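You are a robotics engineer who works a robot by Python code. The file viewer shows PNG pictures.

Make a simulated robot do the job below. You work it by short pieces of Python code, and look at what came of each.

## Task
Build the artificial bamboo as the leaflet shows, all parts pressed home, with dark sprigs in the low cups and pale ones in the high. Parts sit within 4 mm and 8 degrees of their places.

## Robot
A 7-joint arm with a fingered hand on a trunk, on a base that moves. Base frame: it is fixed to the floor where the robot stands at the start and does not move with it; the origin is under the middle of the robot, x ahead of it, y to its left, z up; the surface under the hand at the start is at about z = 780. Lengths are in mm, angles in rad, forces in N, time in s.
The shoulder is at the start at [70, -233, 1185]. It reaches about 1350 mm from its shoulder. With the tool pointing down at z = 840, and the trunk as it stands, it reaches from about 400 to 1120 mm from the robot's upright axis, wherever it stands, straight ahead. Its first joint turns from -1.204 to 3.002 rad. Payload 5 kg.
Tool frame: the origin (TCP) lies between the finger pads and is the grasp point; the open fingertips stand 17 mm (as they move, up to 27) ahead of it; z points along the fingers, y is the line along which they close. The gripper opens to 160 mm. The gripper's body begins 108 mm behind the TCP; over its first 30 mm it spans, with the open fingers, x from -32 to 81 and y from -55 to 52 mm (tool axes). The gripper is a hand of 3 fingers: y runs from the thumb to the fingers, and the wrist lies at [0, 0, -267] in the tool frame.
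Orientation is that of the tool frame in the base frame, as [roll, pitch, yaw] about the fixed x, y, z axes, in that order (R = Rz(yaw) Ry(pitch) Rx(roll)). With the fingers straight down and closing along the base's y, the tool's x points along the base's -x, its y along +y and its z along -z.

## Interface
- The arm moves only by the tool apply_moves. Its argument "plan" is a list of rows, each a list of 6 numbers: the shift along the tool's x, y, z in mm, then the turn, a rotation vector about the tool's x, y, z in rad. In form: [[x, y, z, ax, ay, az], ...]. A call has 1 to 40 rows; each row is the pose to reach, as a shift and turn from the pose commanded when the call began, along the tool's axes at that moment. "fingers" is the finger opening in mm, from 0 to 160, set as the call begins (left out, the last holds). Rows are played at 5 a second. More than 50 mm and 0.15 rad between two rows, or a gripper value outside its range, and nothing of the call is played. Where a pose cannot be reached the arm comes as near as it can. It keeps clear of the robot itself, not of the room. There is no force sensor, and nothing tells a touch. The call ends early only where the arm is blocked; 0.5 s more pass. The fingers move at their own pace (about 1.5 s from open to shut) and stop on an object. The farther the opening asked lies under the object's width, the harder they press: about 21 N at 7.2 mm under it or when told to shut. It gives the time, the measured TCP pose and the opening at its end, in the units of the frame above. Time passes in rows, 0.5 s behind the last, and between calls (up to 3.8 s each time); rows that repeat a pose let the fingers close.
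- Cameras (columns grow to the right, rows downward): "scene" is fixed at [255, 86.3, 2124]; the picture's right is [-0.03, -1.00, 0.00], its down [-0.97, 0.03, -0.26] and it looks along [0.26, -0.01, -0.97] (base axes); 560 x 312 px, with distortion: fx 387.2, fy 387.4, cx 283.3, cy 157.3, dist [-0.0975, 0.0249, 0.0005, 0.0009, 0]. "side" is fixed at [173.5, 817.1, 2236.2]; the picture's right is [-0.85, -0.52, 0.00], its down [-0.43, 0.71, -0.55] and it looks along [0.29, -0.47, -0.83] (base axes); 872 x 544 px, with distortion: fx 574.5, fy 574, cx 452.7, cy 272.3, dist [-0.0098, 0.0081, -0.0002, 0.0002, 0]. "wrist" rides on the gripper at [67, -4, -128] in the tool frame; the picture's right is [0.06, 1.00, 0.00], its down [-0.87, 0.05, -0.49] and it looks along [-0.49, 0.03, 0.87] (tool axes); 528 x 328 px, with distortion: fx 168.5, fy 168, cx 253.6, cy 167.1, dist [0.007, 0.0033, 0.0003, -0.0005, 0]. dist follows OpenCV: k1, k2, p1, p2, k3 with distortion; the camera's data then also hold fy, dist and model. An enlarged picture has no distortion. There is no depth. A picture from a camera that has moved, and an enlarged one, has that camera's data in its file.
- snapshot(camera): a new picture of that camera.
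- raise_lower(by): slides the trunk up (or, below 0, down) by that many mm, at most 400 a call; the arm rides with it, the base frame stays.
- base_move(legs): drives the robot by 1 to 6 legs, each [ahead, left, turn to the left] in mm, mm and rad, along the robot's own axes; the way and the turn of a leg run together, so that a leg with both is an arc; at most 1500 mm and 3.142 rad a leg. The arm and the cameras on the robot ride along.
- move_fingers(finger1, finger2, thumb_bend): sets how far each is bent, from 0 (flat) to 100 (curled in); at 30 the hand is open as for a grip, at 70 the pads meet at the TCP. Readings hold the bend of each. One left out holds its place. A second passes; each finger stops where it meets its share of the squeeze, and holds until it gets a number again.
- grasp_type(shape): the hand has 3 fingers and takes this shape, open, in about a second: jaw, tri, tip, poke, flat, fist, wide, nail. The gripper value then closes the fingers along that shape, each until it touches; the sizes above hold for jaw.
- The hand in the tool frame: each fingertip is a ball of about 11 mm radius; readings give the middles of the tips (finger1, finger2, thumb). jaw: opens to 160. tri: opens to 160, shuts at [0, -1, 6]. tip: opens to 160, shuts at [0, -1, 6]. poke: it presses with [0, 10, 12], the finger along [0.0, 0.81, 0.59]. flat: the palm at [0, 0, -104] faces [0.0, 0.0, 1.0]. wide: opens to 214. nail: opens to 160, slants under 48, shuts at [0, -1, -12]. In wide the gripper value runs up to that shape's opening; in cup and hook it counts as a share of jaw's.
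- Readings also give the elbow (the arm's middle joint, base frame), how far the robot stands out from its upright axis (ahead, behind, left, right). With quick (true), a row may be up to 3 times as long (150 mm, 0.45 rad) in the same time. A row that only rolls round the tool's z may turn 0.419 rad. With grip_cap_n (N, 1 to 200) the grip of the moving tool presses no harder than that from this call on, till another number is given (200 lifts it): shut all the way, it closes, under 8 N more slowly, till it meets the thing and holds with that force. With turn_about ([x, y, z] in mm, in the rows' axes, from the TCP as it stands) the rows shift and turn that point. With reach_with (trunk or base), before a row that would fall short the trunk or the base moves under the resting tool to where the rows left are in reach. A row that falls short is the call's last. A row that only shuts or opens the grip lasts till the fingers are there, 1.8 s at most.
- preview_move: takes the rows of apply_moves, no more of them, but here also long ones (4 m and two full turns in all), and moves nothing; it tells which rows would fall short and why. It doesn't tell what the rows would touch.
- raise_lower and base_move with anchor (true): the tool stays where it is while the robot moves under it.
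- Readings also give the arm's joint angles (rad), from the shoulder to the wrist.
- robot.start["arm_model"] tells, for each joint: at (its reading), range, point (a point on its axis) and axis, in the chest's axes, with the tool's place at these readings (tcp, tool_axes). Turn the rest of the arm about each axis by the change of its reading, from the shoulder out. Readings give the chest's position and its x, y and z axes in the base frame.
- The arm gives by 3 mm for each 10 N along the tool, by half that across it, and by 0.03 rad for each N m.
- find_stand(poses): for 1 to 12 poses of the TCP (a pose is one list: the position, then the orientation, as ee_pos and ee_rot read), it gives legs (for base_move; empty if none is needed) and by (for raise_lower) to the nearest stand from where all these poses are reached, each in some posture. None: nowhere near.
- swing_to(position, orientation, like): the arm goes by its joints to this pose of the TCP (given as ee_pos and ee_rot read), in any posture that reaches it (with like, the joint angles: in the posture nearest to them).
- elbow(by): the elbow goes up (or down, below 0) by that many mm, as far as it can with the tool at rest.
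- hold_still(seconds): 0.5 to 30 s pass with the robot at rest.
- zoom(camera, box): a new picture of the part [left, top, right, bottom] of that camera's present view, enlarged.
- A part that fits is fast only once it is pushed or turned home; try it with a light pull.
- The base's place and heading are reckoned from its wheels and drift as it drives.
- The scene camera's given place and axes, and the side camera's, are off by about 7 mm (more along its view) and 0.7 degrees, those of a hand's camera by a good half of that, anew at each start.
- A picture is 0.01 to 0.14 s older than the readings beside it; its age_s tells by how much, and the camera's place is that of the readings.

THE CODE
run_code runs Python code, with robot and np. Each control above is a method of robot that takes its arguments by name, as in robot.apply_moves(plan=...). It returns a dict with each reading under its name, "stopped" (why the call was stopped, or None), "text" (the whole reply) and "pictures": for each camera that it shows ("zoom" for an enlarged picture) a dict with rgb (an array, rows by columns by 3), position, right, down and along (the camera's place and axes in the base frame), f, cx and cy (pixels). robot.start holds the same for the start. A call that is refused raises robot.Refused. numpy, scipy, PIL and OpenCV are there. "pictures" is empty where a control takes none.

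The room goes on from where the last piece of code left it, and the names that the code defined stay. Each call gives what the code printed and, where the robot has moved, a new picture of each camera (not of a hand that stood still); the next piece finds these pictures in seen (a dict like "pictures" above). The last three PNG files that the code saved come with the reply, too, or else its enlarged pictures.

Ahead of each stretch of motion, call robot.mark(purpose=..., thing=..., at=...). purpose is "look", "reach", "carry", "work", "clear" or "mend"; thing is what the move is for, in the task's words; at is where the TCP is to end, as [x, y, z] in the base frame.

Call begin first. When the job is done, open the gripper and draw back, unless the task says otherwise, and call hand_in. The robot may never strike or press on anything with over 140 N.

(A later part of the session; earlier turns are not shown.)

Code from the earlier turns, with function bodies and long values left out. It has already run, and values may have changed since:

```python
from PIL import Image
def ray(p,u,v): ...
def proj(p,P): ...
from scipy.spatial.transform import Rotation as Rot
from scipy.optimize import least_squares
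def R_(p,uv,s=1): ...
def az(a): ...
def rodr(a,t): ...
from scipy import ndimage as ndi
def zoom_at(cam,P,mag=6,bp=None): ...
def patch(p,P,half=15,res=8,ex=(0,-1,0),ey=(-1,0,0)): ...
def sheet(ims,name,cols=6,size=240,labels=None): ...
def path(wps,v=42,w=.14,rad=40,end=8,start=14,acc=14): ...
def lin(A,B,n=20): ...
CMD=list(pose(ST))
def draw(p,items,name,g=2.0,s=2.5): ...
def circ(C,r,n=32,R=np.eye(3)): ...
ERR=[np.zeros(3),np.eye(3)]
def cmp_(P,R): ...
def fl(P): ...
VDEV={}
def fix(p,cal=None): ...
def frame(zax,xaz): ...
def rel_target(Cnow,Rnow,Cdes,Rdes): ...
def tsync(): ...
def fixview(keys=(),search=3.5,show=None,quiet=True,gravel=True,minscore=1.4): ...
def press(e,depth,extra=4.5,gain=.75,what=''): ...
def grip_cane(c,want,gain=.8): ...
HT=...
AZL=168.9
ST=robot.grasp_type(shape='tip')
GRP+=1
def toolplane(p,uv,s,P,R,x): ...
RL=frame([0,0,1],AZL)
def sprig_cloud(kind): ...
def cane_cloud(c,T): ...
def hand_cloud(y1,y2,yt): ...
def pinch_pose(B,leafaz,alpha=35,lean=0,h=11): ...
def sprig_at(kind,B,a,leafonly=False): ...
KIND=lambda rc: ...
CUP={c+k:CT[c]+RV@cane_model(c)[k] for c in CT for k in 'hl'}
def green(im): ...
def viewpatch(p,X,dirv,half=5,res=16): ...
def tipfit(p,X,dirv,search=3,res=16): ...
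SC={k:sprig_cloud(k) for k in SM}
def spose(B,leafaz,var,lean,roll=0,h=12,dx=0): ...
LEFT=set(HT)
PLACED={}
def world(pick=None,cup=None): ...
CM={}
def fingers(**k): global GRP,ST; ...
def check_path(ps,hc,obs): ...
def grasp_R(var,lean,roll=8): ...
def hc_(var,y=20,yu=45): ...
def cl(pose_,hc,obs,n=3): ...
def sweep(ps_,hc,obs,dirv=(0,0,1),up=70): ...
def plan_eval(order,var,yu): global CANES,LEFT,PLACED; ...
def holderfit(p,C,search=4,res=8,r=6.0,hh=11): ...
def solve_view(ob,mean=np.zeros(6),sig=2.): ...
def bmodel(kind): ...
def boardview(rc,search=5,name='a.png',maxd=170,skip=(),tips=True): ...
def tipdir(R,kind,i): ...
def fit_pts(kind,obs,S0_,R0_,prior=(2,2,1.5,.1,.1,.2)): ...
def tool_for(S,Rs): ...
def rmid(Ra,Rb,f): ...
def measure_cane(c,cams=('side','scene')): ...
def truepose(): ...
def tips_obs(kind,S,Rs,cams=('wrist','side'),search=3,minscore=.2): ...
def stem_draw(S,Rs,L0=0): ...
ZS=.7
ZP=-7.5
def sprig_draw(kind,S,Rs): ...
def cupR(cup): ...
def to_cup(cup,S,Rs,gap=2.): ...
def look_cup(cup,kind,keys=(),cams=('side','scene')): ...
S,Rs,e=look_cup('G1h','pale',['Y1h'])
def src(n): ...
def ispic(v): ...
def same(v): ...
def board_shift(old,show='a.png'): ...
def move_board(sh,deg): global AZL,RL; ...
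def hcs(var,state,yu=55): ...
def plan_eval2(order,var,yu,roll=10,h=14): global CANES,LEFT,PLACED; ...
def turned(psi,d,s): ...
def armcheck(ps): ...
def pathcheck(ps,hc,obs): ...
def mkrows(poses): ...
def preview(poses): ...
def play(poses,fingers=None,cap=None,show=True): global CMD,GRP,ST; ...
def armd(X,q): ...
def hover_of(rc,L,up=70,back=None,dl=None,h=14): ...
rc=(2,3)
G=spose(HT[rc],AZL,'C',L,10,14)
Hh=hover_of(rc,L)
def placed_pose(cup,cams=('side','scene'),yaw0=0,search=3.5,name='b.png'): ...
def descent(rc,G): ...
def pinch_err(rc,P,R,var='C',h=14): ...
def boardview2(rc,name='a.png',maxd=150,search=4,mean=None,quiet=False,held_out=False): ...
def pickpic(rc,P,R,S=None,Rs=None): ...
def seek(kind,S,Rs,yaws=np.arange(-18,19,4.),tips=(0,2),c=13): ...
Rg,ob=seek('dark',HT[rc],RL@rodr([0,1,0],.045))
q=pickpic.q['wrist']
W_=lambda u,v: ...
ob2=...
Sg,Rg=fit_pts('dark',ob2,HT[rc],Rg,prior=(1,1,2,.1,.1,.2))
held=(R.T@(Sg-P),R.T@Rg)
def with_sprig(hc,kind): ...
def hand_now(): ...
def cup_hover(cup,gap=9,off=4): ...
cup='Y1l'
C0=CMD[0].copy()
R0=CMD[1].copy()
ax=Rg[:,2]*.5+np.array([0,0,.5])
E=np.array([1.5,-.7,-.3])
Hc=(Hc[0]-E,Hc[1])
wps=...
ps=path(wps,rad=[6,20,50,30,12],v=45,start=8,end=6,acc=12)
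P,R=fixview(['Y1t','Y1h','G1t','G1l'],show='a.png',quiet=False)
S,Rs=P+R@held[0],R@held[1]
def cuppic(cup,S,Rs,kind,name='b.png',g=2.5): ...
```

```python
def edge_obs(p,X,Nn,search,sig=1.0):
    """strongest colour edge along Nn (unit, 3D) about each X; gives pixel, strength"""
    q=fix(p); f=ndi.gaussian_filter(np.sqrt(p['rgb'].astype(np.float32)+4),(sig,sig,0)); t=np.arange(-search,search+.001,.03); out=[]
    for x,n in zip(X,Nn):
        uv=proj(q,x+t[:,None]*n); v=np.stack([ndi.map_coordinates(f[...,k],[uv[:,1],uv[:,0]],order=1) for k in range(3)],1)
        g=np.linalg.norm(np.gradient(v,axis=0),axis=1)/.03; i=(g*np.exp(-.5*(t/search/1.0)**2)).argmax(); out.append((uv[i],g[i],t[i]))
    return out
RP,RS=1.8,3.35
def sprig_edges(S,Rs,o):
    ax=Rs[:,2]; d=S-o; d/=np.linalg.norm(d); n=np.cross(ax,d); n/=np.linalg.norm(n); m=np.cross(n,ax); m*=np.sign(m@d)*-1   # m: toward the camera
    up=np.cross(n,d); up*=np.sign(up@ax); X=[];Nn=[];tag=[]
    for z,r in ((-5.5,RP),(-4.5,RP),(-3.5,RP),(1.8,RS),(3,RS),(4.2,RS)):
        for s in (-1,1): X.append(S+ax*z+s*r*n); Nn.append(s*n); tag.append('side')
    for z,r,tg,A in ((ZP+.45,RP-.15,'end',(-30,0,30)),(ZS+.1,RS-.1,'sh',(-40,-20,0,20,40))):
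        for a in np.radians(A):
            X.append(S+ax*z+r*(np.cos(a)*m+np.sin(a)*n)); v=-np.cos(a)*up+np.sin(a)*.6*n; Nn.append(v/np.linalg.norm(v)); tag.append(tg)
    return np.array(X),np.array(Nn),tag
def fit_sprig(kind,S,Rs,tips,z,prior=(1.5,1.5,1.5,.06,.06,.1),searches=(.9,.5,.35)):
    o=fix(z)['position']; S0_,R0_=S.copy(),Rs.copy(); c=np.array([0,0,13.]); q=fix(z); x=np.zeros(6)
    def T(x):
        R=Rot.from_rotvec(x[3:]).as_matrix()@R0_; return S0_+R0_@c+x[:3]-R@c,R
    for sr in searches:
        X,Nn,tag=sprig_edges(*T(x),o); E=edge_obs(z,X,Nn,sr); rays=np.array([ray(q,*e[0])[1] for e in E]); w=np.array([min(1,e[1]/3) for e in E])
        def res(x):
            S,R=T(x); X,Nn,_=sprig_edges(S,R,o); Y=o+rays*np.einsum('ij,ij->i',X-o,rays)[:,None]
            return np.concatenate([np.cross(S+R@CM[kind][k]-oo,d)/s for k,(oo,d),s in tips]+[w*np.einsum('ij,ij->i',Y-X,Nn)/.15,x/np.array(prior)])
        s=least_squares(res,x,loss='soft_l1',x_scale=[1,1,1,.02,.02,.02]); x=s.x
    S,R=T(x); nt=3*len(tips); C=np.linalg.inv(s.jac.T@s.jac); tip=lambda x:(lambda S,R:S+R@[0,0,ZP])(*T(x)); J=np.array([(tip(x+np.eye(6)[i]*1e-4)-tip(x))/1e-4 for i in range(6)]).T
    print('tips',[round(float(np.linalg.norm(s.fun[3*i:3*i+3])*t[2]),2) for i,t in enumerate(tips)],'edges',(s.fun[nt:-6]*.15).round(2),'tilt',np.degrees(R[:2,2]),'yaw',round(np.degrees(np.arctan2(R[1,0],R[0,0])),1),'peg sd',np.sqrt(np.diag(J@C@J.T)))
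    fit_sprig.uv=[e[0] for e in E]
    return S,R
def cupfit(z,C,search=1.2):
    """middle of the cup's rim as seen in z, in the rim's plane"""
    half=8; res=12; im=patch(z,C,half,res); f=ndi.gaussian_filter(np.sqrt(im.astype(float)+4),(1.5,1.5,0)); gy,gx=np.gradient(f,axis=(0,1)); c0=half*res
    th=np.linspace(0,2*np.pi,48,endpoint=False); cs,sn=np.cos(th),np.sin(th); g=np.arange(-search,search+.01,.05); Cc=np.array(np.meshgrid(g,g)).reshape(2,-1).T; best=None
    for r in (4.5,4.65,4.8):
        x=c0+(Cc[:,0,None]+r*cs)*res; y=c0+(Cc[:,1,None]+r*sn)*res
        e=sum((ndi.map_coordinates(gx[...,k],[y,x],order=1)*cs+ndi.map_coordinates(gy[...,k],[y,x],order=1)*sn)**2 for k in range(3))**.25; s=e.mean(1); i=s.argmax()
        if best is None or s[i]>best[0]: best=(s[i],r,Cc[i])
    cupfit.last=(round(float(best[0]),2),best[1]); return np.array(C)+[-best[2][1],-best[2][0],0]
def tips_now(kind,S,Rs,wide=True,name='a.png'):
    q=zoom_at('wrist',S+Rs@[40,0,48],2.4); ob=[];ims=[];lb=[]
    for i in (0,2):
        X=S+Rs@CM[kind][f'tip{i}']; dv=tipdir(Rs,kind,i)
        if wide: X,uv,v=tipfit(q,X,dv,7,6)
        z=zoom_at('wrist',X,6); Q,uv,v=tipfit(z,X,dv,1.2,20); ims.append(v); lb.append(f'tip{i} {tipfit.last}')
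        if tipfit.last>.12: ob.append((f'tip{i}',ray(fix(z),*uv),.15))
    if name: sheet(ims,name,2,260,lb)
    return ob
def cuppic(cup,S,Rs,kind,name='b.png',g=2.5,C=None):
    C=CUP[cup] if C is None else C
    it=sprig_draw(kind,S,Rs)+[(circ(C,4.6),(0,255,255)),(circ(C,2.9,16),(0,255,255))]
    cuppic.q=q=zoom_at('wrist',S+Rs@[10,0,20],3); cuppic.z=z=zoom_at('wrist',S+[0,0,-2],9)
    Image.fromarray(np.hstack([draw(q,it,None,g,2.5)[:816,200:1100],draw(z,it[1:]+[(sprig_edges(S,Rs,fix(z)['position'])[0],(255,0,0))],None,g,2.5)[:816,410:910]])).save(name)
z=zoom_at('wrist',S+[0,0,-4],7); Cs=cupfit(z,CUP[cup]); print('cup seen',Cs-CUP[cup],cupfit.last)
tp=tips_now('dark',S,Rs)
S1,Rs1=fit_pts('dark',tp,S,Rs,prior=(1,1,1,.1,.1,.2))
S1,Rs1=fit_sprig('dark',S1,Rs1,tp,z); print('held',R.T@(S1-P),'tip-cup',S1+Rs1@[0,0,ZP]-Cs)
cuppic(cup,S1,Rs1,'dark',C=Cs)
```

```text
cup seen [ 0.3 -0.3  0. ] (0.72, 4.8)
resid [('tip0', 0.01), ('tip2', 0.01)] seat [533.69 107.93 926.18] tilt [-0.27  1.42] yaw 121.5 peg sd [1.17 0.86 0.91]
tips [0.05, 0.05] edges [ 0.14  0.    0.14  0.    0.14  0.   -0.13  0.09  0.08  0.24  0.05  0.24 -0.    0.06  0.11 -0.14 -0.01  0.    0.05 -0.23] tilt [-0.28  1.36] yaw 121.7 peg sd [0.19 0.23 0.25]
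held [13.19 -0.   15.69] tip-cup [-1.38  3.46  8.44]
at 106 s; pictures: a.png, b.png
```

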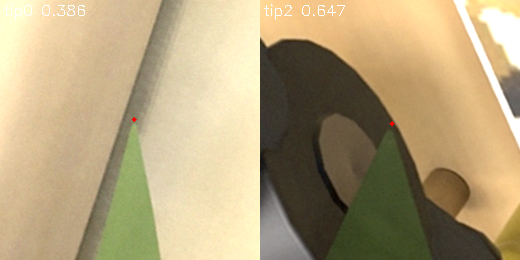

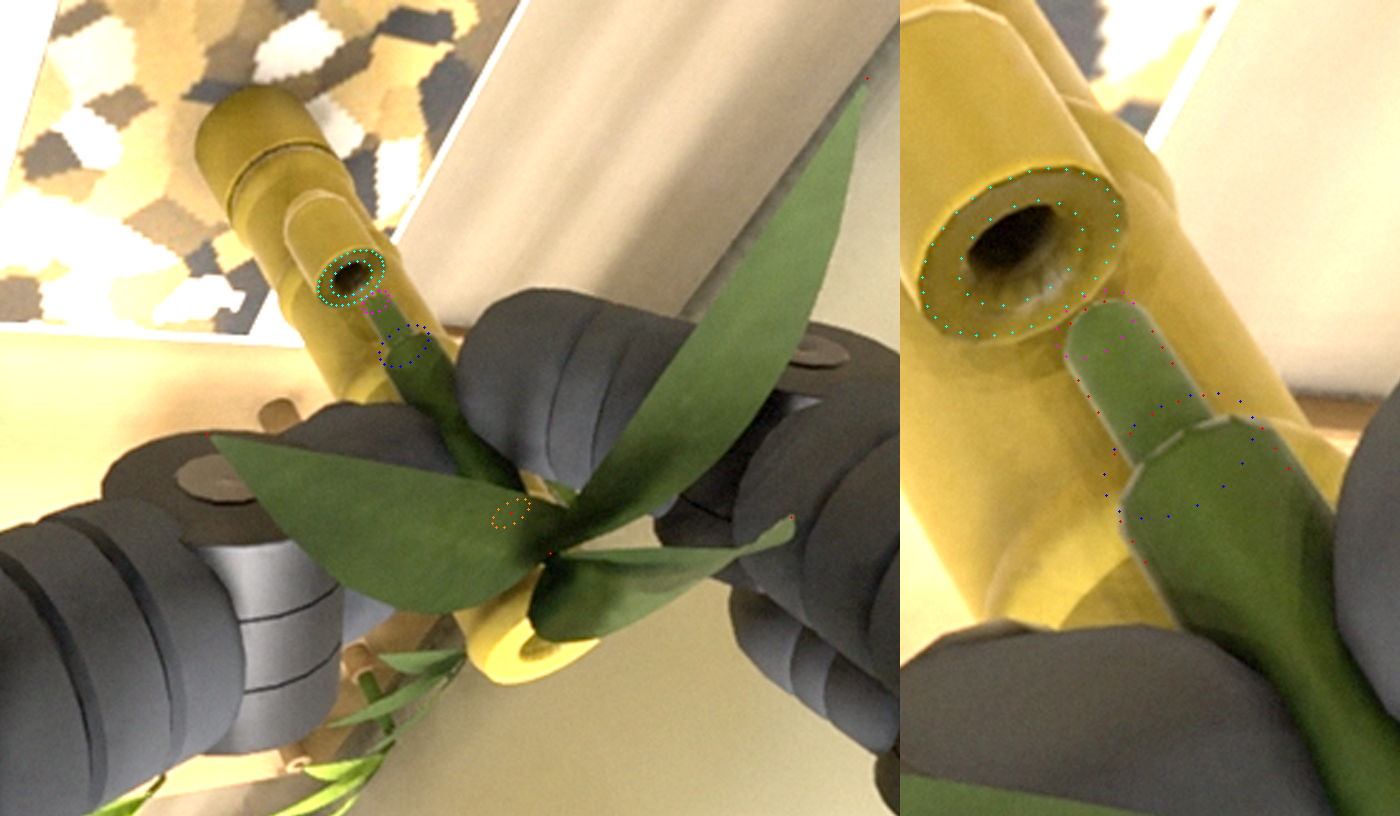

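```python
AZC=-56.0
def cupR(cup): return frame([0,0,1],AZC+(0 if cup[2]=='h' else 180))
def to_cup(cup,S,Rs,gap=1.8,C=None):
    C=CUP[cup] if C is None else C
    t=rel_target(S,Rs,C+[0,0,-ZP+gap],cupR(cup)); d=t[0]-CMD[0]; dr=Rot.from_matrix(t[1]@CMD[1].T).magnitude()
    n=max(2,int(np.ceil(max(abs(d[2])/6,dr/.05)))); L=lin((CMD[0],CMD[1]),t,n)
    L=[(CMD[0]+d*[min(1,1.6*(i+1)/n),min(1,1.6*(i+1)/n),(i+1)/n],r) for i,(p,r) in enumerate(L)]
    assert preview(L).startswith('every row'); play(L)
def sight(cup,keys,wide=False,g=2.5,usecup=True):
    """where the held sprig is against the cup, from the hand camera"""
    global held,S,Rs,Cs,e
    kind='pale' if cup[2]=='h' else 'dark'
    P,R=fixview(keys); S,Rs=P+R@held[0],R@held[1]
    z=zoom_at('wrist',S+[0,0,-4],7); Cs=cupfit(z,CUP[cup]); print('cup seen',Cs-CUP[cup],cupfit.last)
    if not usecup: Cs=CUP[cup].copy()
    tp=tips_now(kind,S,Rs,wide)
    if wide: S,Rs=fit_pts(kind,tp,S,Rs,prior=(1,1,1,.1,.1,.2))
    S,Rs=fit_sprig(kind,S,Rs,tp,z,**({} if wide else dict(prior=(.6,.6,.6,.03,.03,.05),searches=(.5,.35))))
    h0=held; held=(R.T@(S-P),R.T@Rs); e=S+Rs@[0,0,ZP]-Cs
    print('held',held[0],'changed',held[0]-h0[0],np.degrees(Rot.from_matrix(held[1]@h0[1].T).magnitude()).round(1),'deg; tip-cup',e)
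    cuppic(cup,S,Rs,kind,C=Cs,g=g)
held=(R.T@(S1-P),R.T@Rs1)
to_cup(cup,S1,Rs1,C=Cs)
sight(cup,['G1t'])
```

```text
t 106.6 rows 2 tcp [525.3  95.8 938.7] err [-1.07 -1.55  0.42] rot err(mrad) [-1. -1.  3.] gap 9.4 q [ 1.09  2.16 -1.77  2.28 -0.52 -0.61  1.64] elb [  56.    6. 1508.]
view dev [ 0.32 -0.77  3.17] [ 3.3  0.9 -1.6] cost 6.6 gravel 7 rings 1 true [527.77  96.13 937.99] true-cmd [ 1.4  -1.21 -0.29] [ 4. -0.  6.]
cup seen [ 0.35 -0.4   0.  ] (0.73, 4.8)
tips [0.04, 0.05] edges [ 0.2   0.24  0.17 -0.06  0.17 -0.06 -0.16  0.06  0.05  0.24  0.11  0.24  0.01  0.03  0.03 -0.26  0.07 -0.04  0.02 -0.01] tilt [-0.04 -0.16] yaw 124.2 peg sd [0.18 0.19 0.22]
held [13.33 -0.01 15.52] changed [ 0.14 -0.01 -0.18] 0.1 deg; tip-cup [-1.29  0.04  2.63]
at 107 s; pictures: scene, wrist, side, a.png, b.png
```

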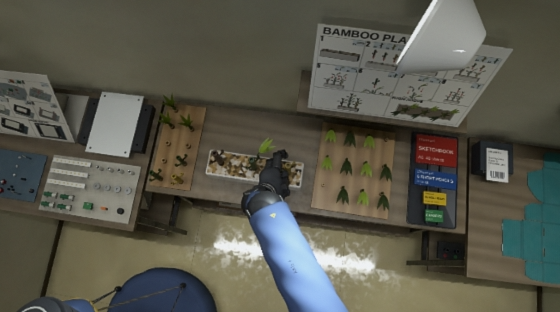

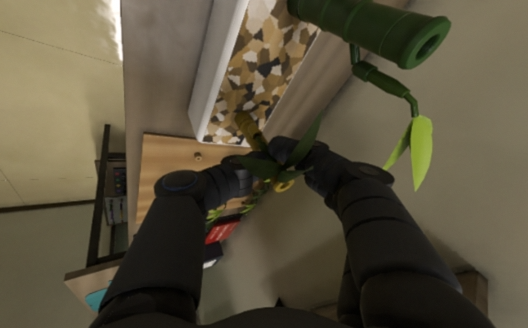

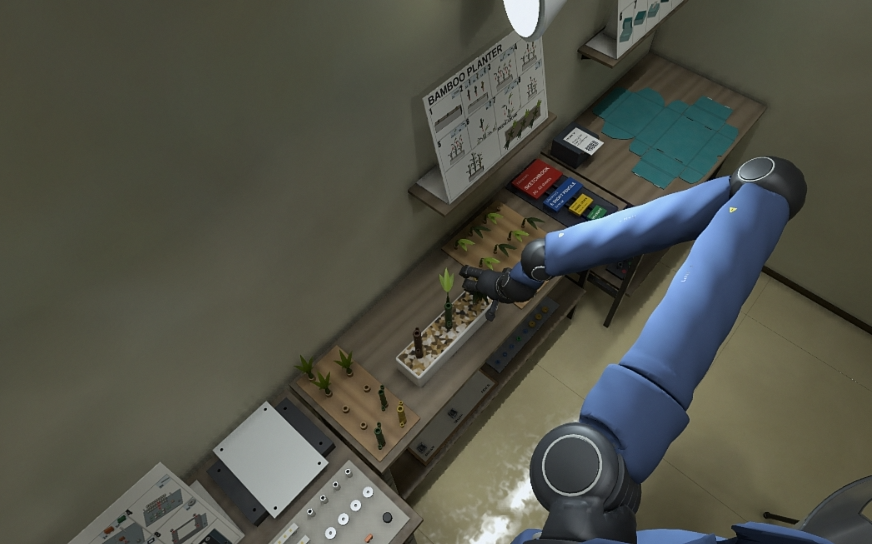

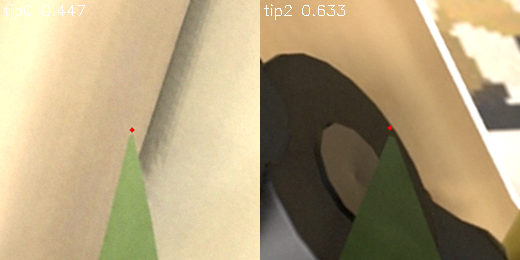

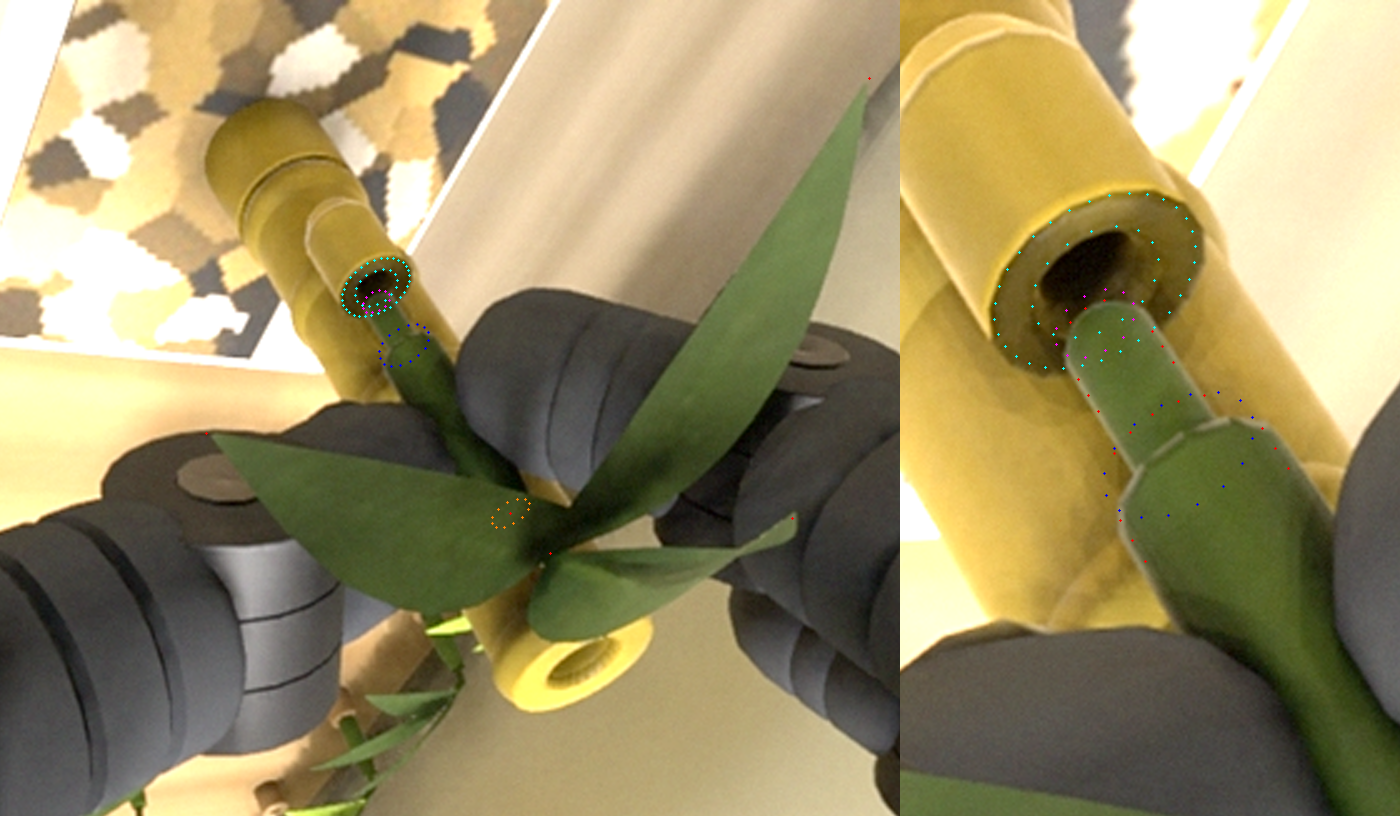

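```python
it=sprig_draw('dark',S,Rs)+[(circ(Cs,4.6),(0,255,255))]
qa=zoom_at('scene',S+Rs@[10,0,15],12); qb=zoom_at('side',S+Rs@[10,0,15],14)
Image.fromarray(np.hstack([draw(qa,it,None,3.5,2.6)[:810,328:1128],draw(qb,it,None,4,1.5)[:810,354:954]])).save('c.png')
```

```text
at 107 s; pictures: c.png
```

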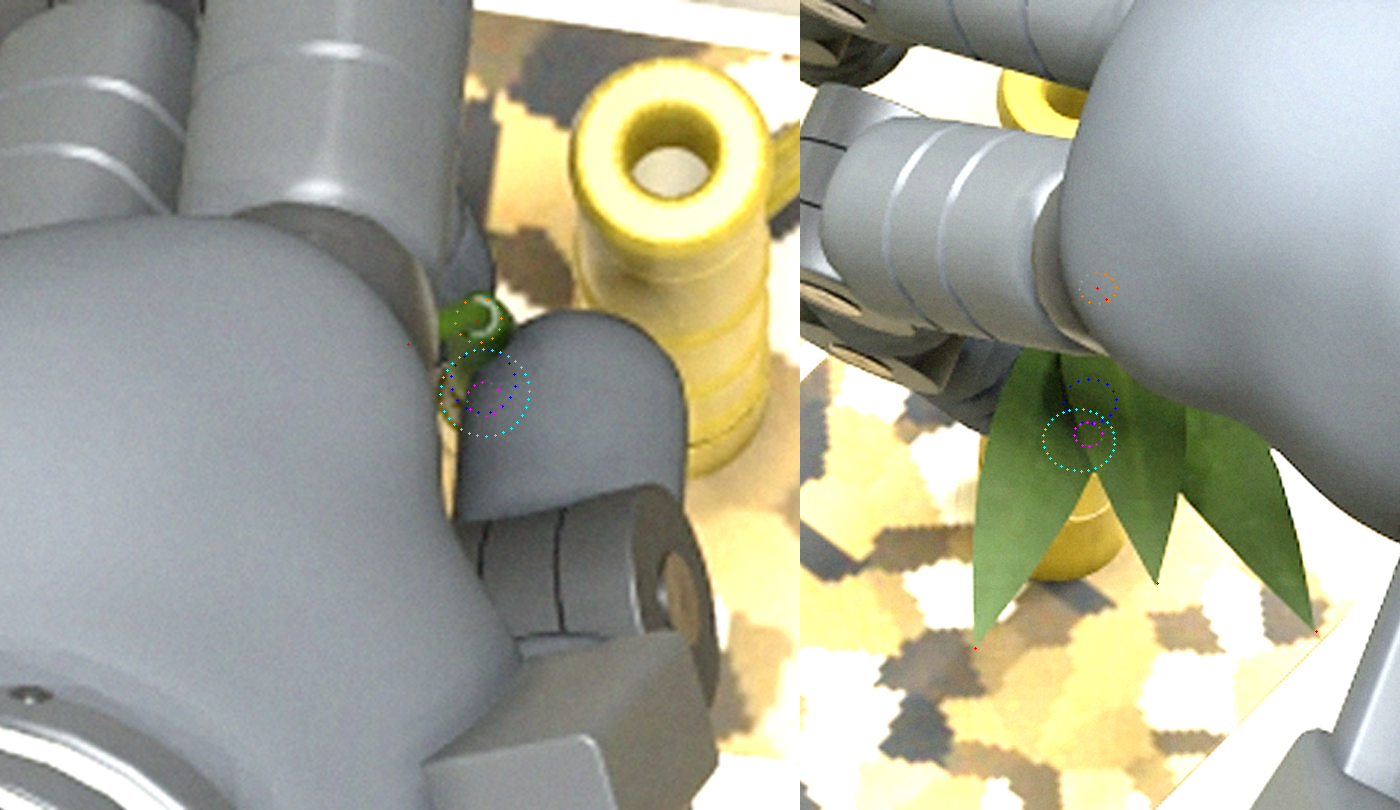

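```python
ZS,ZP=1.7,-7.1
def press_sprig(cup,e,extra=9.5,gain=.85,what=''):
    depth=e[2]+ZS-ZP; robot.mark(purpose='work',thing=what,at=fl(truepose()[0]-[0,0,depth]))
    C0=CMD[0].copy(); R0=CMD[1].copy(); d=-gain*np.array([e[0],e[1],0]); zt=R0[:,2]
    u=np.array([0,0,-.15])+.15*zt*(zt@[0,0,-1.]); u=u/-u[2]; u[:2]*=.7
    ps=[(C0+d+[0,0,-z],R0) for z in (min(1.2,e[2]*.4),e[2]+1.5,e[2]+5.2,depth)]+[(C0+d+[0,0,-depth]+u*x,R0) for x in (extra*.42,extra*.78,extra)]
    play(ps); press.neutral=C0+d+[0,0,-depth]; print(ST['bend'],ST['fingertips'])
def seated(cup,keys,name='b.png',g=2.5):
    kind='pale' if cup[2]=='h' else 'dark'; P,R=fixview(keys); S_,R_s=CUP[cup]-[0,0,ZS],cupR(cup)
    tp=tips_now(kind,S_,R_s,True); obs,_,_=tips_obs(kind,S_,R_s,('side',),3,.17)
    S_,R_s=fit_pts(kind,tp+obs+[((0,0,-2),(CUP[cup],np.array([0,0,1.])),.2)],S_,R_s,prior=(.5,.5,2,.1,.1,.2))
    print('shoulder over cup',round(S_[2]+ZS-CUP[cup][2],2),'hand past seat',round(S_[2]-(P+R@held[0])[2],2)); cuppic(cup,S_,R_s,kind,name,g); return S_,R_s
press_sprig(cup,np.array([-1.15,.05,3.0]),what='press the dark sprig home in the low cup')
Sp,Rp=seated(cup,['G1t'])
```

```text
t 108.2 rows 7 tcp [526.6  95.7 922. ] err [-2.29 -0.71  5.02] rot err(mrad) [ 4. -9.  6.] gap 9.1 q [ 1.09  2.14 -1.82  2.26 -0.46 -0.62  1.62] elb [  63.    7. 1502.]
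[68.0, 48.0, 76.0] [[14.9, 18.2, 3.2], [-14.7, 53.7, 6.2], [0.5, -1.2, -1.0]]
view dev [ 1.4  -0.18  2.78] [ 0.8 -0.5 -1.4] cost 4.3 gravel 7 rings 0 true [528.38  95.87 922.26] true-cmd [-0.52 -0.53  5.28] [ 5. -6.  7.]
resid [('tip0', 0.08), ('tip2', 0.14), ('tip0', 0.48), ('tip1', 0.55), ('tip2', 1.21), ('pt', 0.06)] seat [535.01 104.85 907.5 ] tilt [ 1.76 -0.35] yaw 124.0 peg sd [0.21 0.22 0.54]
shoulder over cup -1.04 hand past seat 2.82
at 108 s; pictures: scene, wrist, side, a.png, b.png
```

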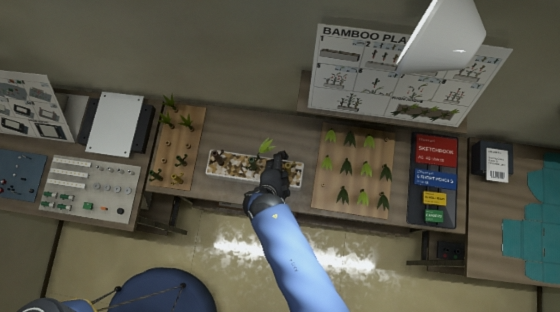

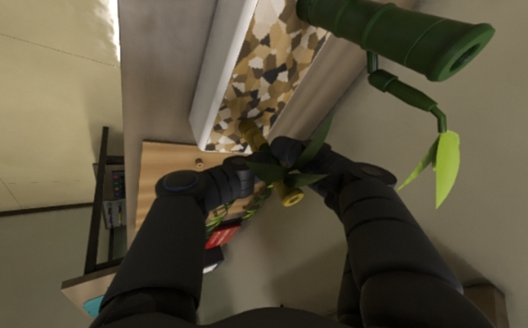

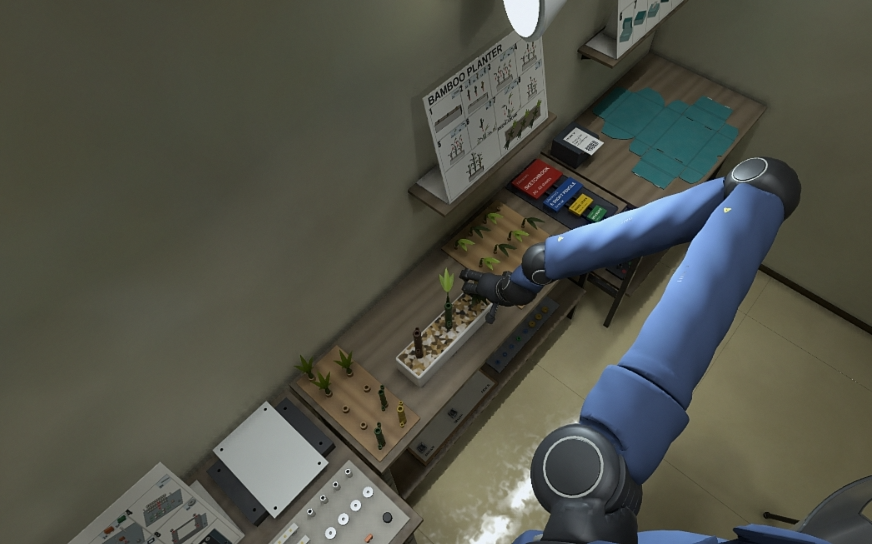

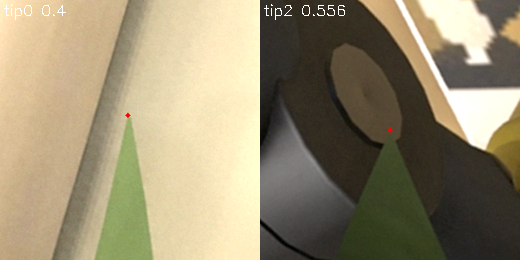

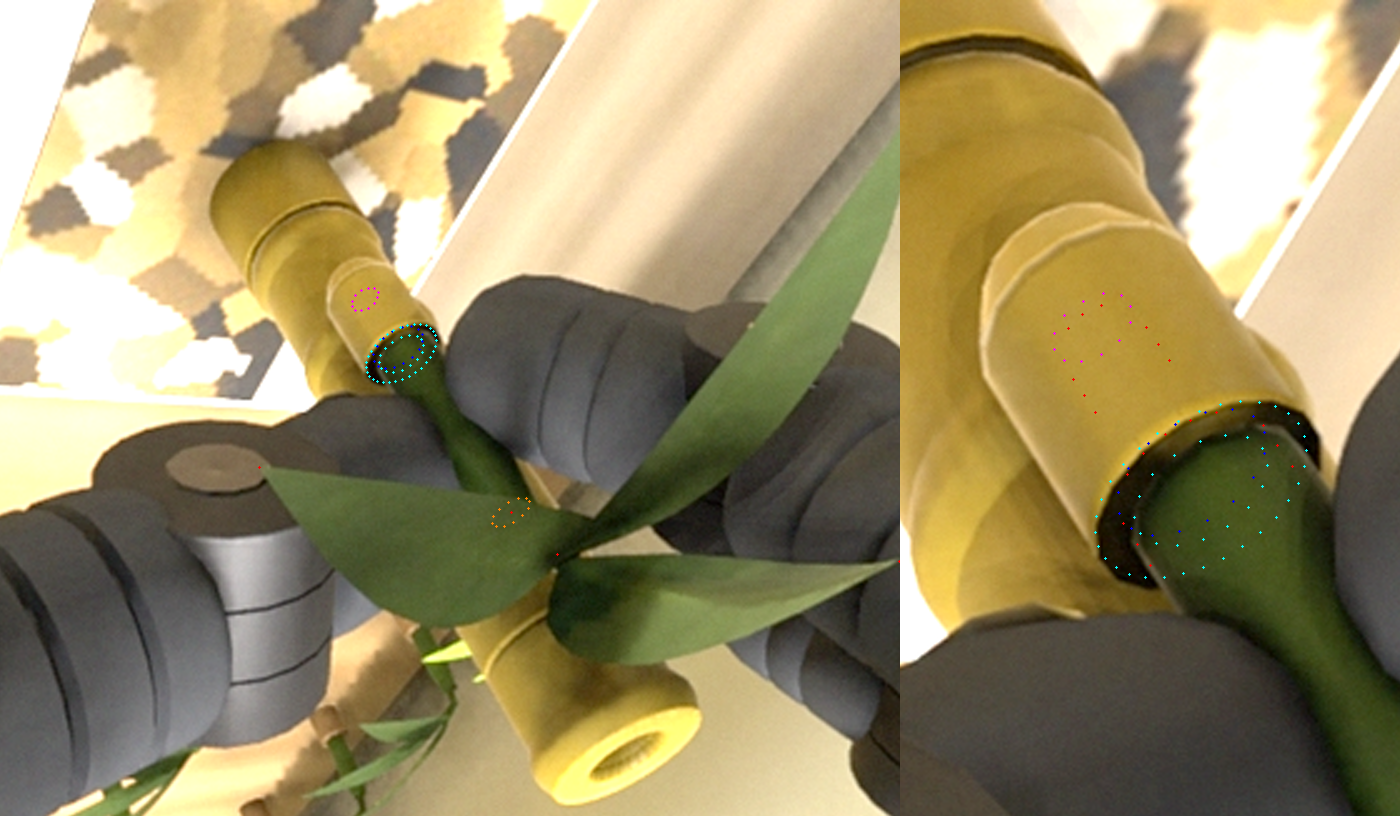

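```python
def let_go(cup,keys,what):
    kind='pale' if cup[2]=='h' else 'dark'; X=CUP[cup]+cupR(cup)@[30,0,35]
    a=zoom_at('side',X,12); robot.mark(purpose='clear',thing=what,at=fl(CMD[0]))
    fingers(finger1=63,thumb_bend=66.8); PLACED[cup]=1
    b=zoom_at('side',X,12); Image.fromarray(np.hstack([draw(p,[],None,3,1.3)[:,250:880] for p in (a,b)])).save('c.png')
    return seated(cup,keys)
Sq,Rq=let_go(cup,['G1t'],'dark sprig'); print('turned by',np.degrees(Rot.from_matrix(Rq@Rp.T).as_rotvec()))
```

```text
bend [63.0, 48.0, 66.0] tips [[14.5, 25.5, 6.1], [-14.7, 53.7, 6.2], [0.0, -20.7, 4.7]] gap 32.6
view dev [ 0.14 -0.69  2.9 ] [3.  0.1 0.4] cost 8.1 gravel 7 rings 0 true [531.21  95.2  916.16] true-cmd [ 2.32 -1.21 -0.82] [ 3. -2.  7.]
resid [('tip0', 0.04), ('tip2', 3.18), ('tip0', 1.84), ('tip1', 0.79), ('tip2', 2.08), ('pt', 0.12)] seat [534.93 104.79 910.1 ] tilt [1.67 1.02] yaw 126.9 peg sd [0.24 0.23 0.78]
shoulder over cup 1.56 hand past seat 11.55
turned by [-1.28 -0.08  2.97]
at 109 s; pictures: scene, wrist, side, c.png, a.png, b.png
```

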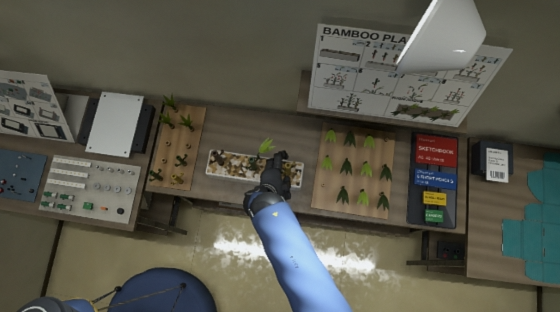

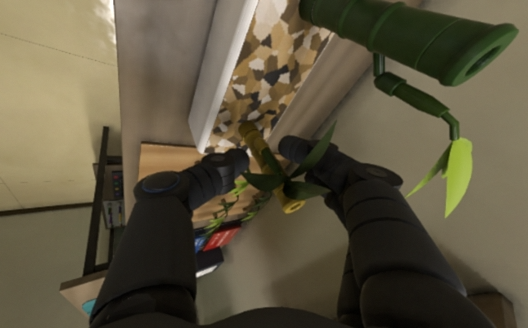

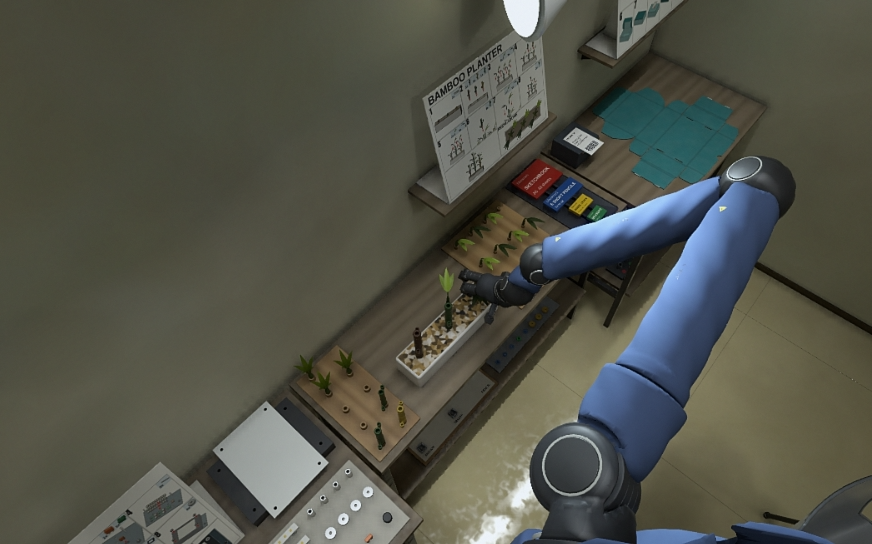

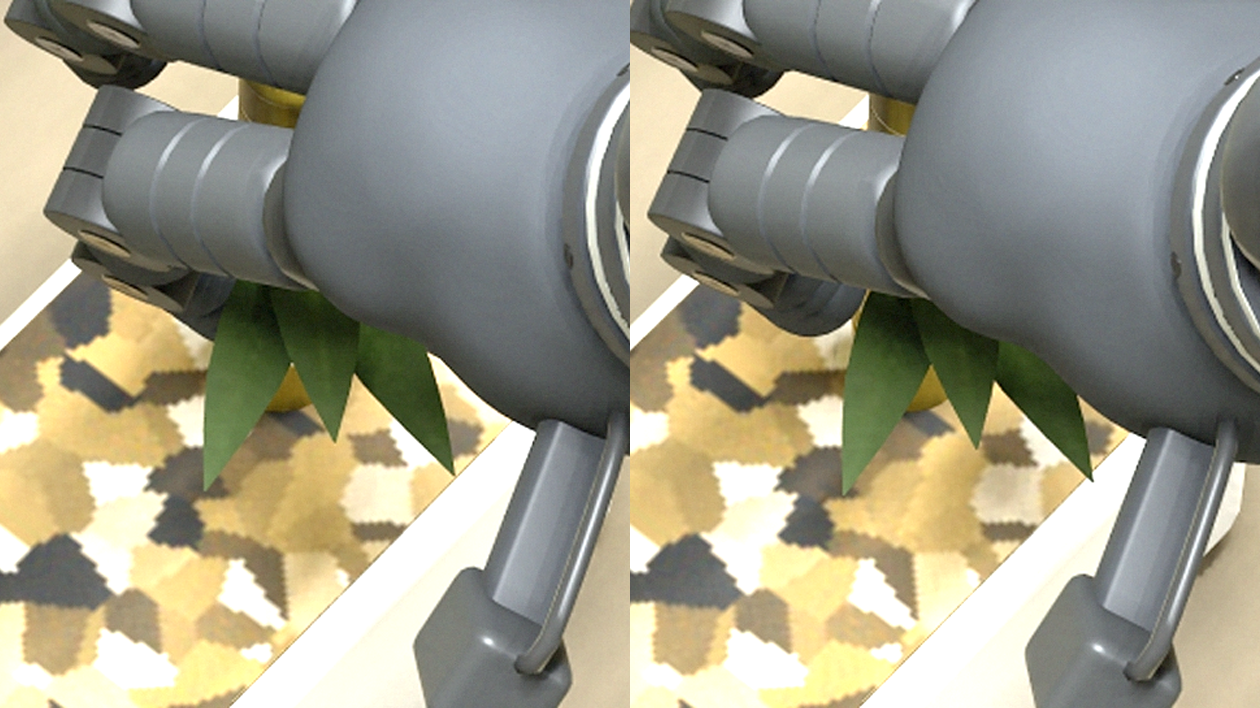

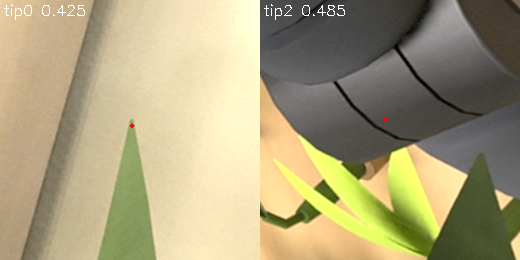

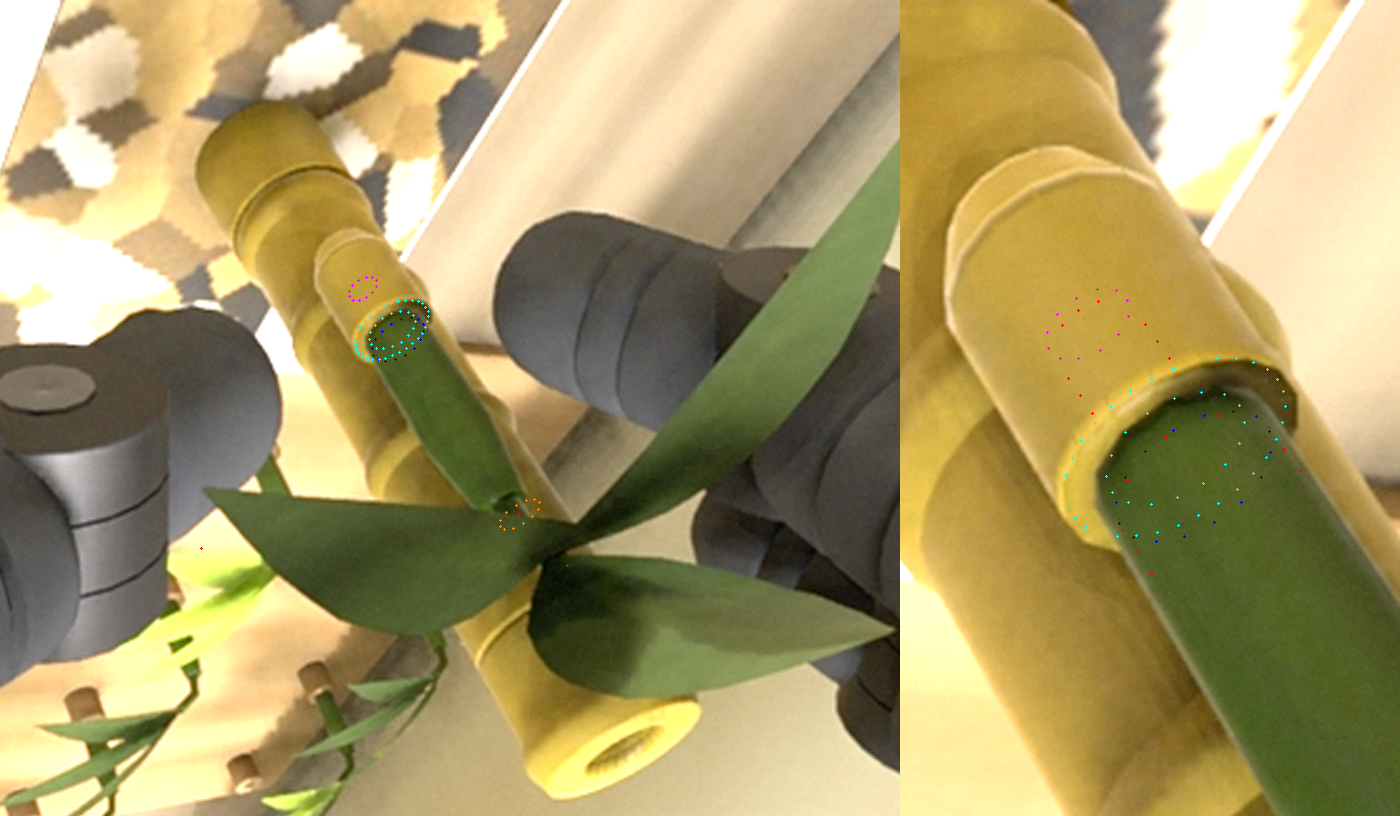

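```python
def seated(cup,keys,name='b.png',g=2.5,fixit=True):
    kind='pale' if cup[2]=='h' else 'dark'
    P,R=fixview(keys) if fixit else truepose()
    S_,R_s=CUP[cup]-[0,0,ZS],cupR(cup); ax=[((0,0,-2),(CUP[cup],np.array([0,0,1.])),.2)]
    obs,im1,lb1=tips_obs(kind,S_,R_s,('side',),3,.17)
    if len(obs)>=2: S_,R_s=fit_pts(kind,obs+ax,S_,R_s,prior=(.3,.3,.3,.05,.05,.1))
    ob2,im2,lb2=tips_obs(kind,S_,R_s,('wrist',),2.5,.2); ob2=[o for o in ob2 if o[0]!='tip1']; sheet(im1+im2,'a.png',6,220,lb1+lb2)
    S_,R_s=fit_pts(kind,ob2+obs+ax,CUP[cup]-[0,0,ZS],R_s,prior=(.5,.5,2,.1,.1,.2))
    print('shoulder over cup',round(S_[2]+ZS-CUP[cup][2],2),'lean toward leaf',round(float(np.degrees(R_s[:,2]@cupR(cup)[:,0])),1),'hand past seat',round(S_[2]-(P+R@held[0])[2],2))
    if name: cuppic(cup,S_,R_s,kind,name,g)
    return S_,R_s
Sq,Rq=seated(cup,['G1t'],None)
def plan_reach(cup,rc,L,up=88,via=None,roll=4,dv=(0,0,0)):
    """from the open hand at cup to over holder rc"""
    global G,Hh
    tsync(); C0,R0=CMD[0].copy(),CMD[1].copy(); G=spose(HT[rc],AZL,'C',L,roll,14)
    X=spose(HT[rc],AZL,'C',L+{0:0,1:3,2:3}[rc[0]],roll,14); Hh=(X[0]+[0,0,70]+{0:0,1:6,2:14}[rc[0]]*az(AZL)-[2.5,-2,0],X[1])
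    wps=[(C0+[0,0,up]+np.array(dv),R0)]+[(np.array(p,float),rmid(R0,Hh[1],f)) for p,f in (via or [])]+[(Hh[0]+{0:20,1:40,2:70}[rc[0]]*az(AZL-30)+[0,0,35],Hh[1]),Hh]
    ps=path(wps,rad=[20]+[70]*len(via or [])+[35],v=46,start=12)
    o=world(rc,cup); o[cup]=sprig_at('pale' if cup[2]=='h' else 'dark',CUP[cup],AZC+(0 if cup[2]=='h' else 180),True) if cup[2]!='t' else o[cup[:2]]
    fine=[x for a,b in zip([(C0,R0)]+ps,ps) for x in lin(a,b,3)]
    r={}
    for i,(P,R) in enumerate(fine):
        for a,d,t in cl((P+ERR[0],R),hand_now(),o):
            if a not in r or d<r[a][0]: r[a]=(d,t,i//3)
    print(len(ps),'rows',sorted(r.items(),key=lambda x:x[1][0])[:5]); print(armcheck(ps)); print(preview(ps).split('\n')[0])
    return ps
rc=(2,2); L=32
ps=plan_reach(cup,rc,L)
```

```text
view dev [ 0.15 -0.69  2.9 ] [3.  0.1 0.4] cost 8.0 gravel 7 rings 0 true [531.22  95.2  916.16] true-cmd [ 2.32 -1.21 -0.82] [ 3. -2.  7.]
resid [('tip0', 0.07), ('tip1', 0.33), ('tip2', 0.81), ('pt', 0.04)] seat [534.97 104.82 908.56] tilt [ 0.86 -0.15] yaw 124.9 peg sd [0.21 0.19 0.3 ]
resid [('tip0', 0.04), ('tip2', 0.27), ('tip0', 0.43), ('tip1', 0.82), ('tip2', 0.7), ('pt', 0.04)] seat [535.05 104.81 907.08] tilt [ 1.1  -0.52] yaw 124.6 peg sd [0.21 0.21 0.63]
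shoulder over cup -1.46 lean toward leaf -1.0 hand past seat 8.54
14 rows [('Y1', (9.2, 'f1t', 0)), ('G1h', (9.8, 'f2', 1)), ('Y1l', (11.3, 'f1t', 1)), ((2, 2), (17.5, 'tht', 11)), ('shelf', (26.9, 'f2t', 13))]
('arm clearance', 31, 13, 'q end', array([ 1.17,  1.92, -1.97,  1.28, -0.2 ,  0.36,  0.78]), 'marg', 0.21)
every row is in reach
at 109 s; pictures: scene, wrist, side, a.png
```

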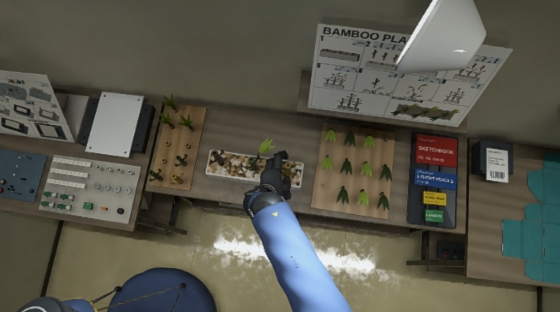

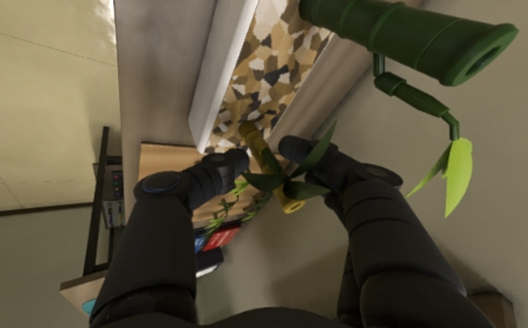

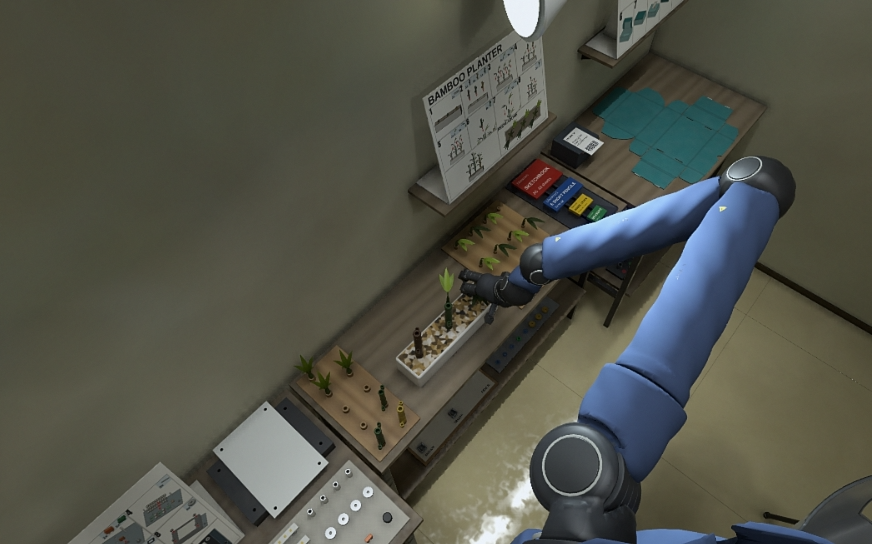

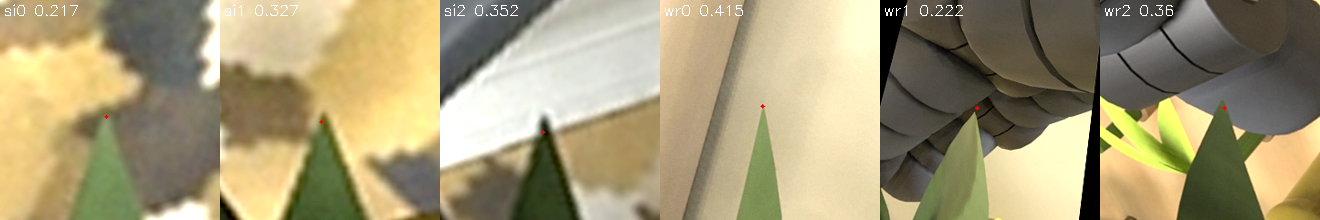

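```python
def descent(rc,G):
    return path([cmp_(G[0]+[0,0,40]+2*az(AZL),G[1]),cmp_(*G)],v=22,rad=15,end=5,start=10)
def go_pick(ps,rc,what):
    global P,R,dpin
    robot.mark(purpose='reach',thing=what,at=fl(G[0])); play(ps)
    P,R=boardview2(rc,name='c.png',search=6); tsync()
    assert np.linalg.norm(ERR[0])<8 and len(boardview2.ob)>=4
    ps=descent(rc,G); r=sorted([cl((p+ERR[0],r_),hand_now(),world(rc))[0] for p,r_ in ps],key=lambda x:x[1])[0]; a=armcheck(ps); print(r,a[:2])
    assert r[1]>4 and a[1]>5 and preview(ps).startswith('every row')
    vd=VDEV[GRP].copy(); play(ps); P,R=boardview2(rc,mean=vd,search=3.5); dpin=pinch_err(rc,P,R)
_sv=solve_view
def solve_view(ob,mean=np.zeros(6),sig=2.):
    boardview2.ob=ob; return _sv(ob,mean,sig)
go_pick(ps,rc,'pale sprig')
Sq,Rq=placed_pose('Y1l',name=None)
```

```text
t 112.7 rows 14 tcp [ 670.2 -214.8  889.1] err [1.89 0.16 2.11] rot err(mrad) [-6.  0. -3.] gap 32.2 q [ 1.13  1.94 -1.93  1.32 -0.19  0.34  0.79] elb [ 166.   -3. 1440.]
(2, 2) [0. 0.] (0.61, 0.18); (2, 1) [0. 0.] (0.59, 0.21); (2, 3) [ 0.1 -0.2] (0.79, 0.6); (1, 3) [-0.1  0.2] (0.61, 0.38); (2, 0) [-0.1  0.2] (0.57, 0.39); t(2, 1)0 0.7; t(2, 1)2 0.2; t(2, 2)0 0.1; t(2, 2)1 0.2; t(2, 2)2 0.2; 
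view dev [-0.66  2.45  2.75] [-2.7 -0.3 -1.1] cost 6.6 n 10 true-cmd [ 4.05 -1.86  0.49] [-6.  1. -2.]
('board', 7.5, 'tht') ('arm clearance', 26)
t 114.8 rows 5 tcp [ 679.5 -217.5  816.8] err [-1.28  0.4   0.33] rot err(mrad) [-2.  2. -3.] gap 32.2 q [ 1.16  1.81 -2.08  1.2  -0.1   0.38  0.87] elb [ 222.    6. 1406.]
(2, 2) [0.1 0. ] (0.74, 0.33); (2, 1) [0.  0.1] (0.68, 0.35); (2, 3) [-1.5  0.3] (0.16, 0.05); (1, 3) [0. 0.] (0.62, 0.44); t(2, 1)0 1.0; t(2, 1)1 0.8; t(2, 1)2 0.3; t(2, 2)0 0.1; t(2, 2)2 0.3; 
view dev [-1.58  1.46  3.29] [-1.7  2.6 -1.8] cost 7.9 n 8 true-cmd [ 2.91 -1.8  -0.81] [-5.  2.  1.]
stem from pinch point, tool [-0.67  0.72 -0.89] base [0.35 0.09 1.28]
resid [('tip0', 0.17), ('tip1', 0.31), ('tip2', 0.52), ('pt', 0.0)] seat [535.01 104.83 909.58] tilt [0.68 0.31] yaw 124.8 peg sd [0.21 0.21 1.72]
Y1l seat-cup [ 0.03  0.02 -0.67]
at 115 s; pictures: scene, wrist, side, c.png, a.png
```

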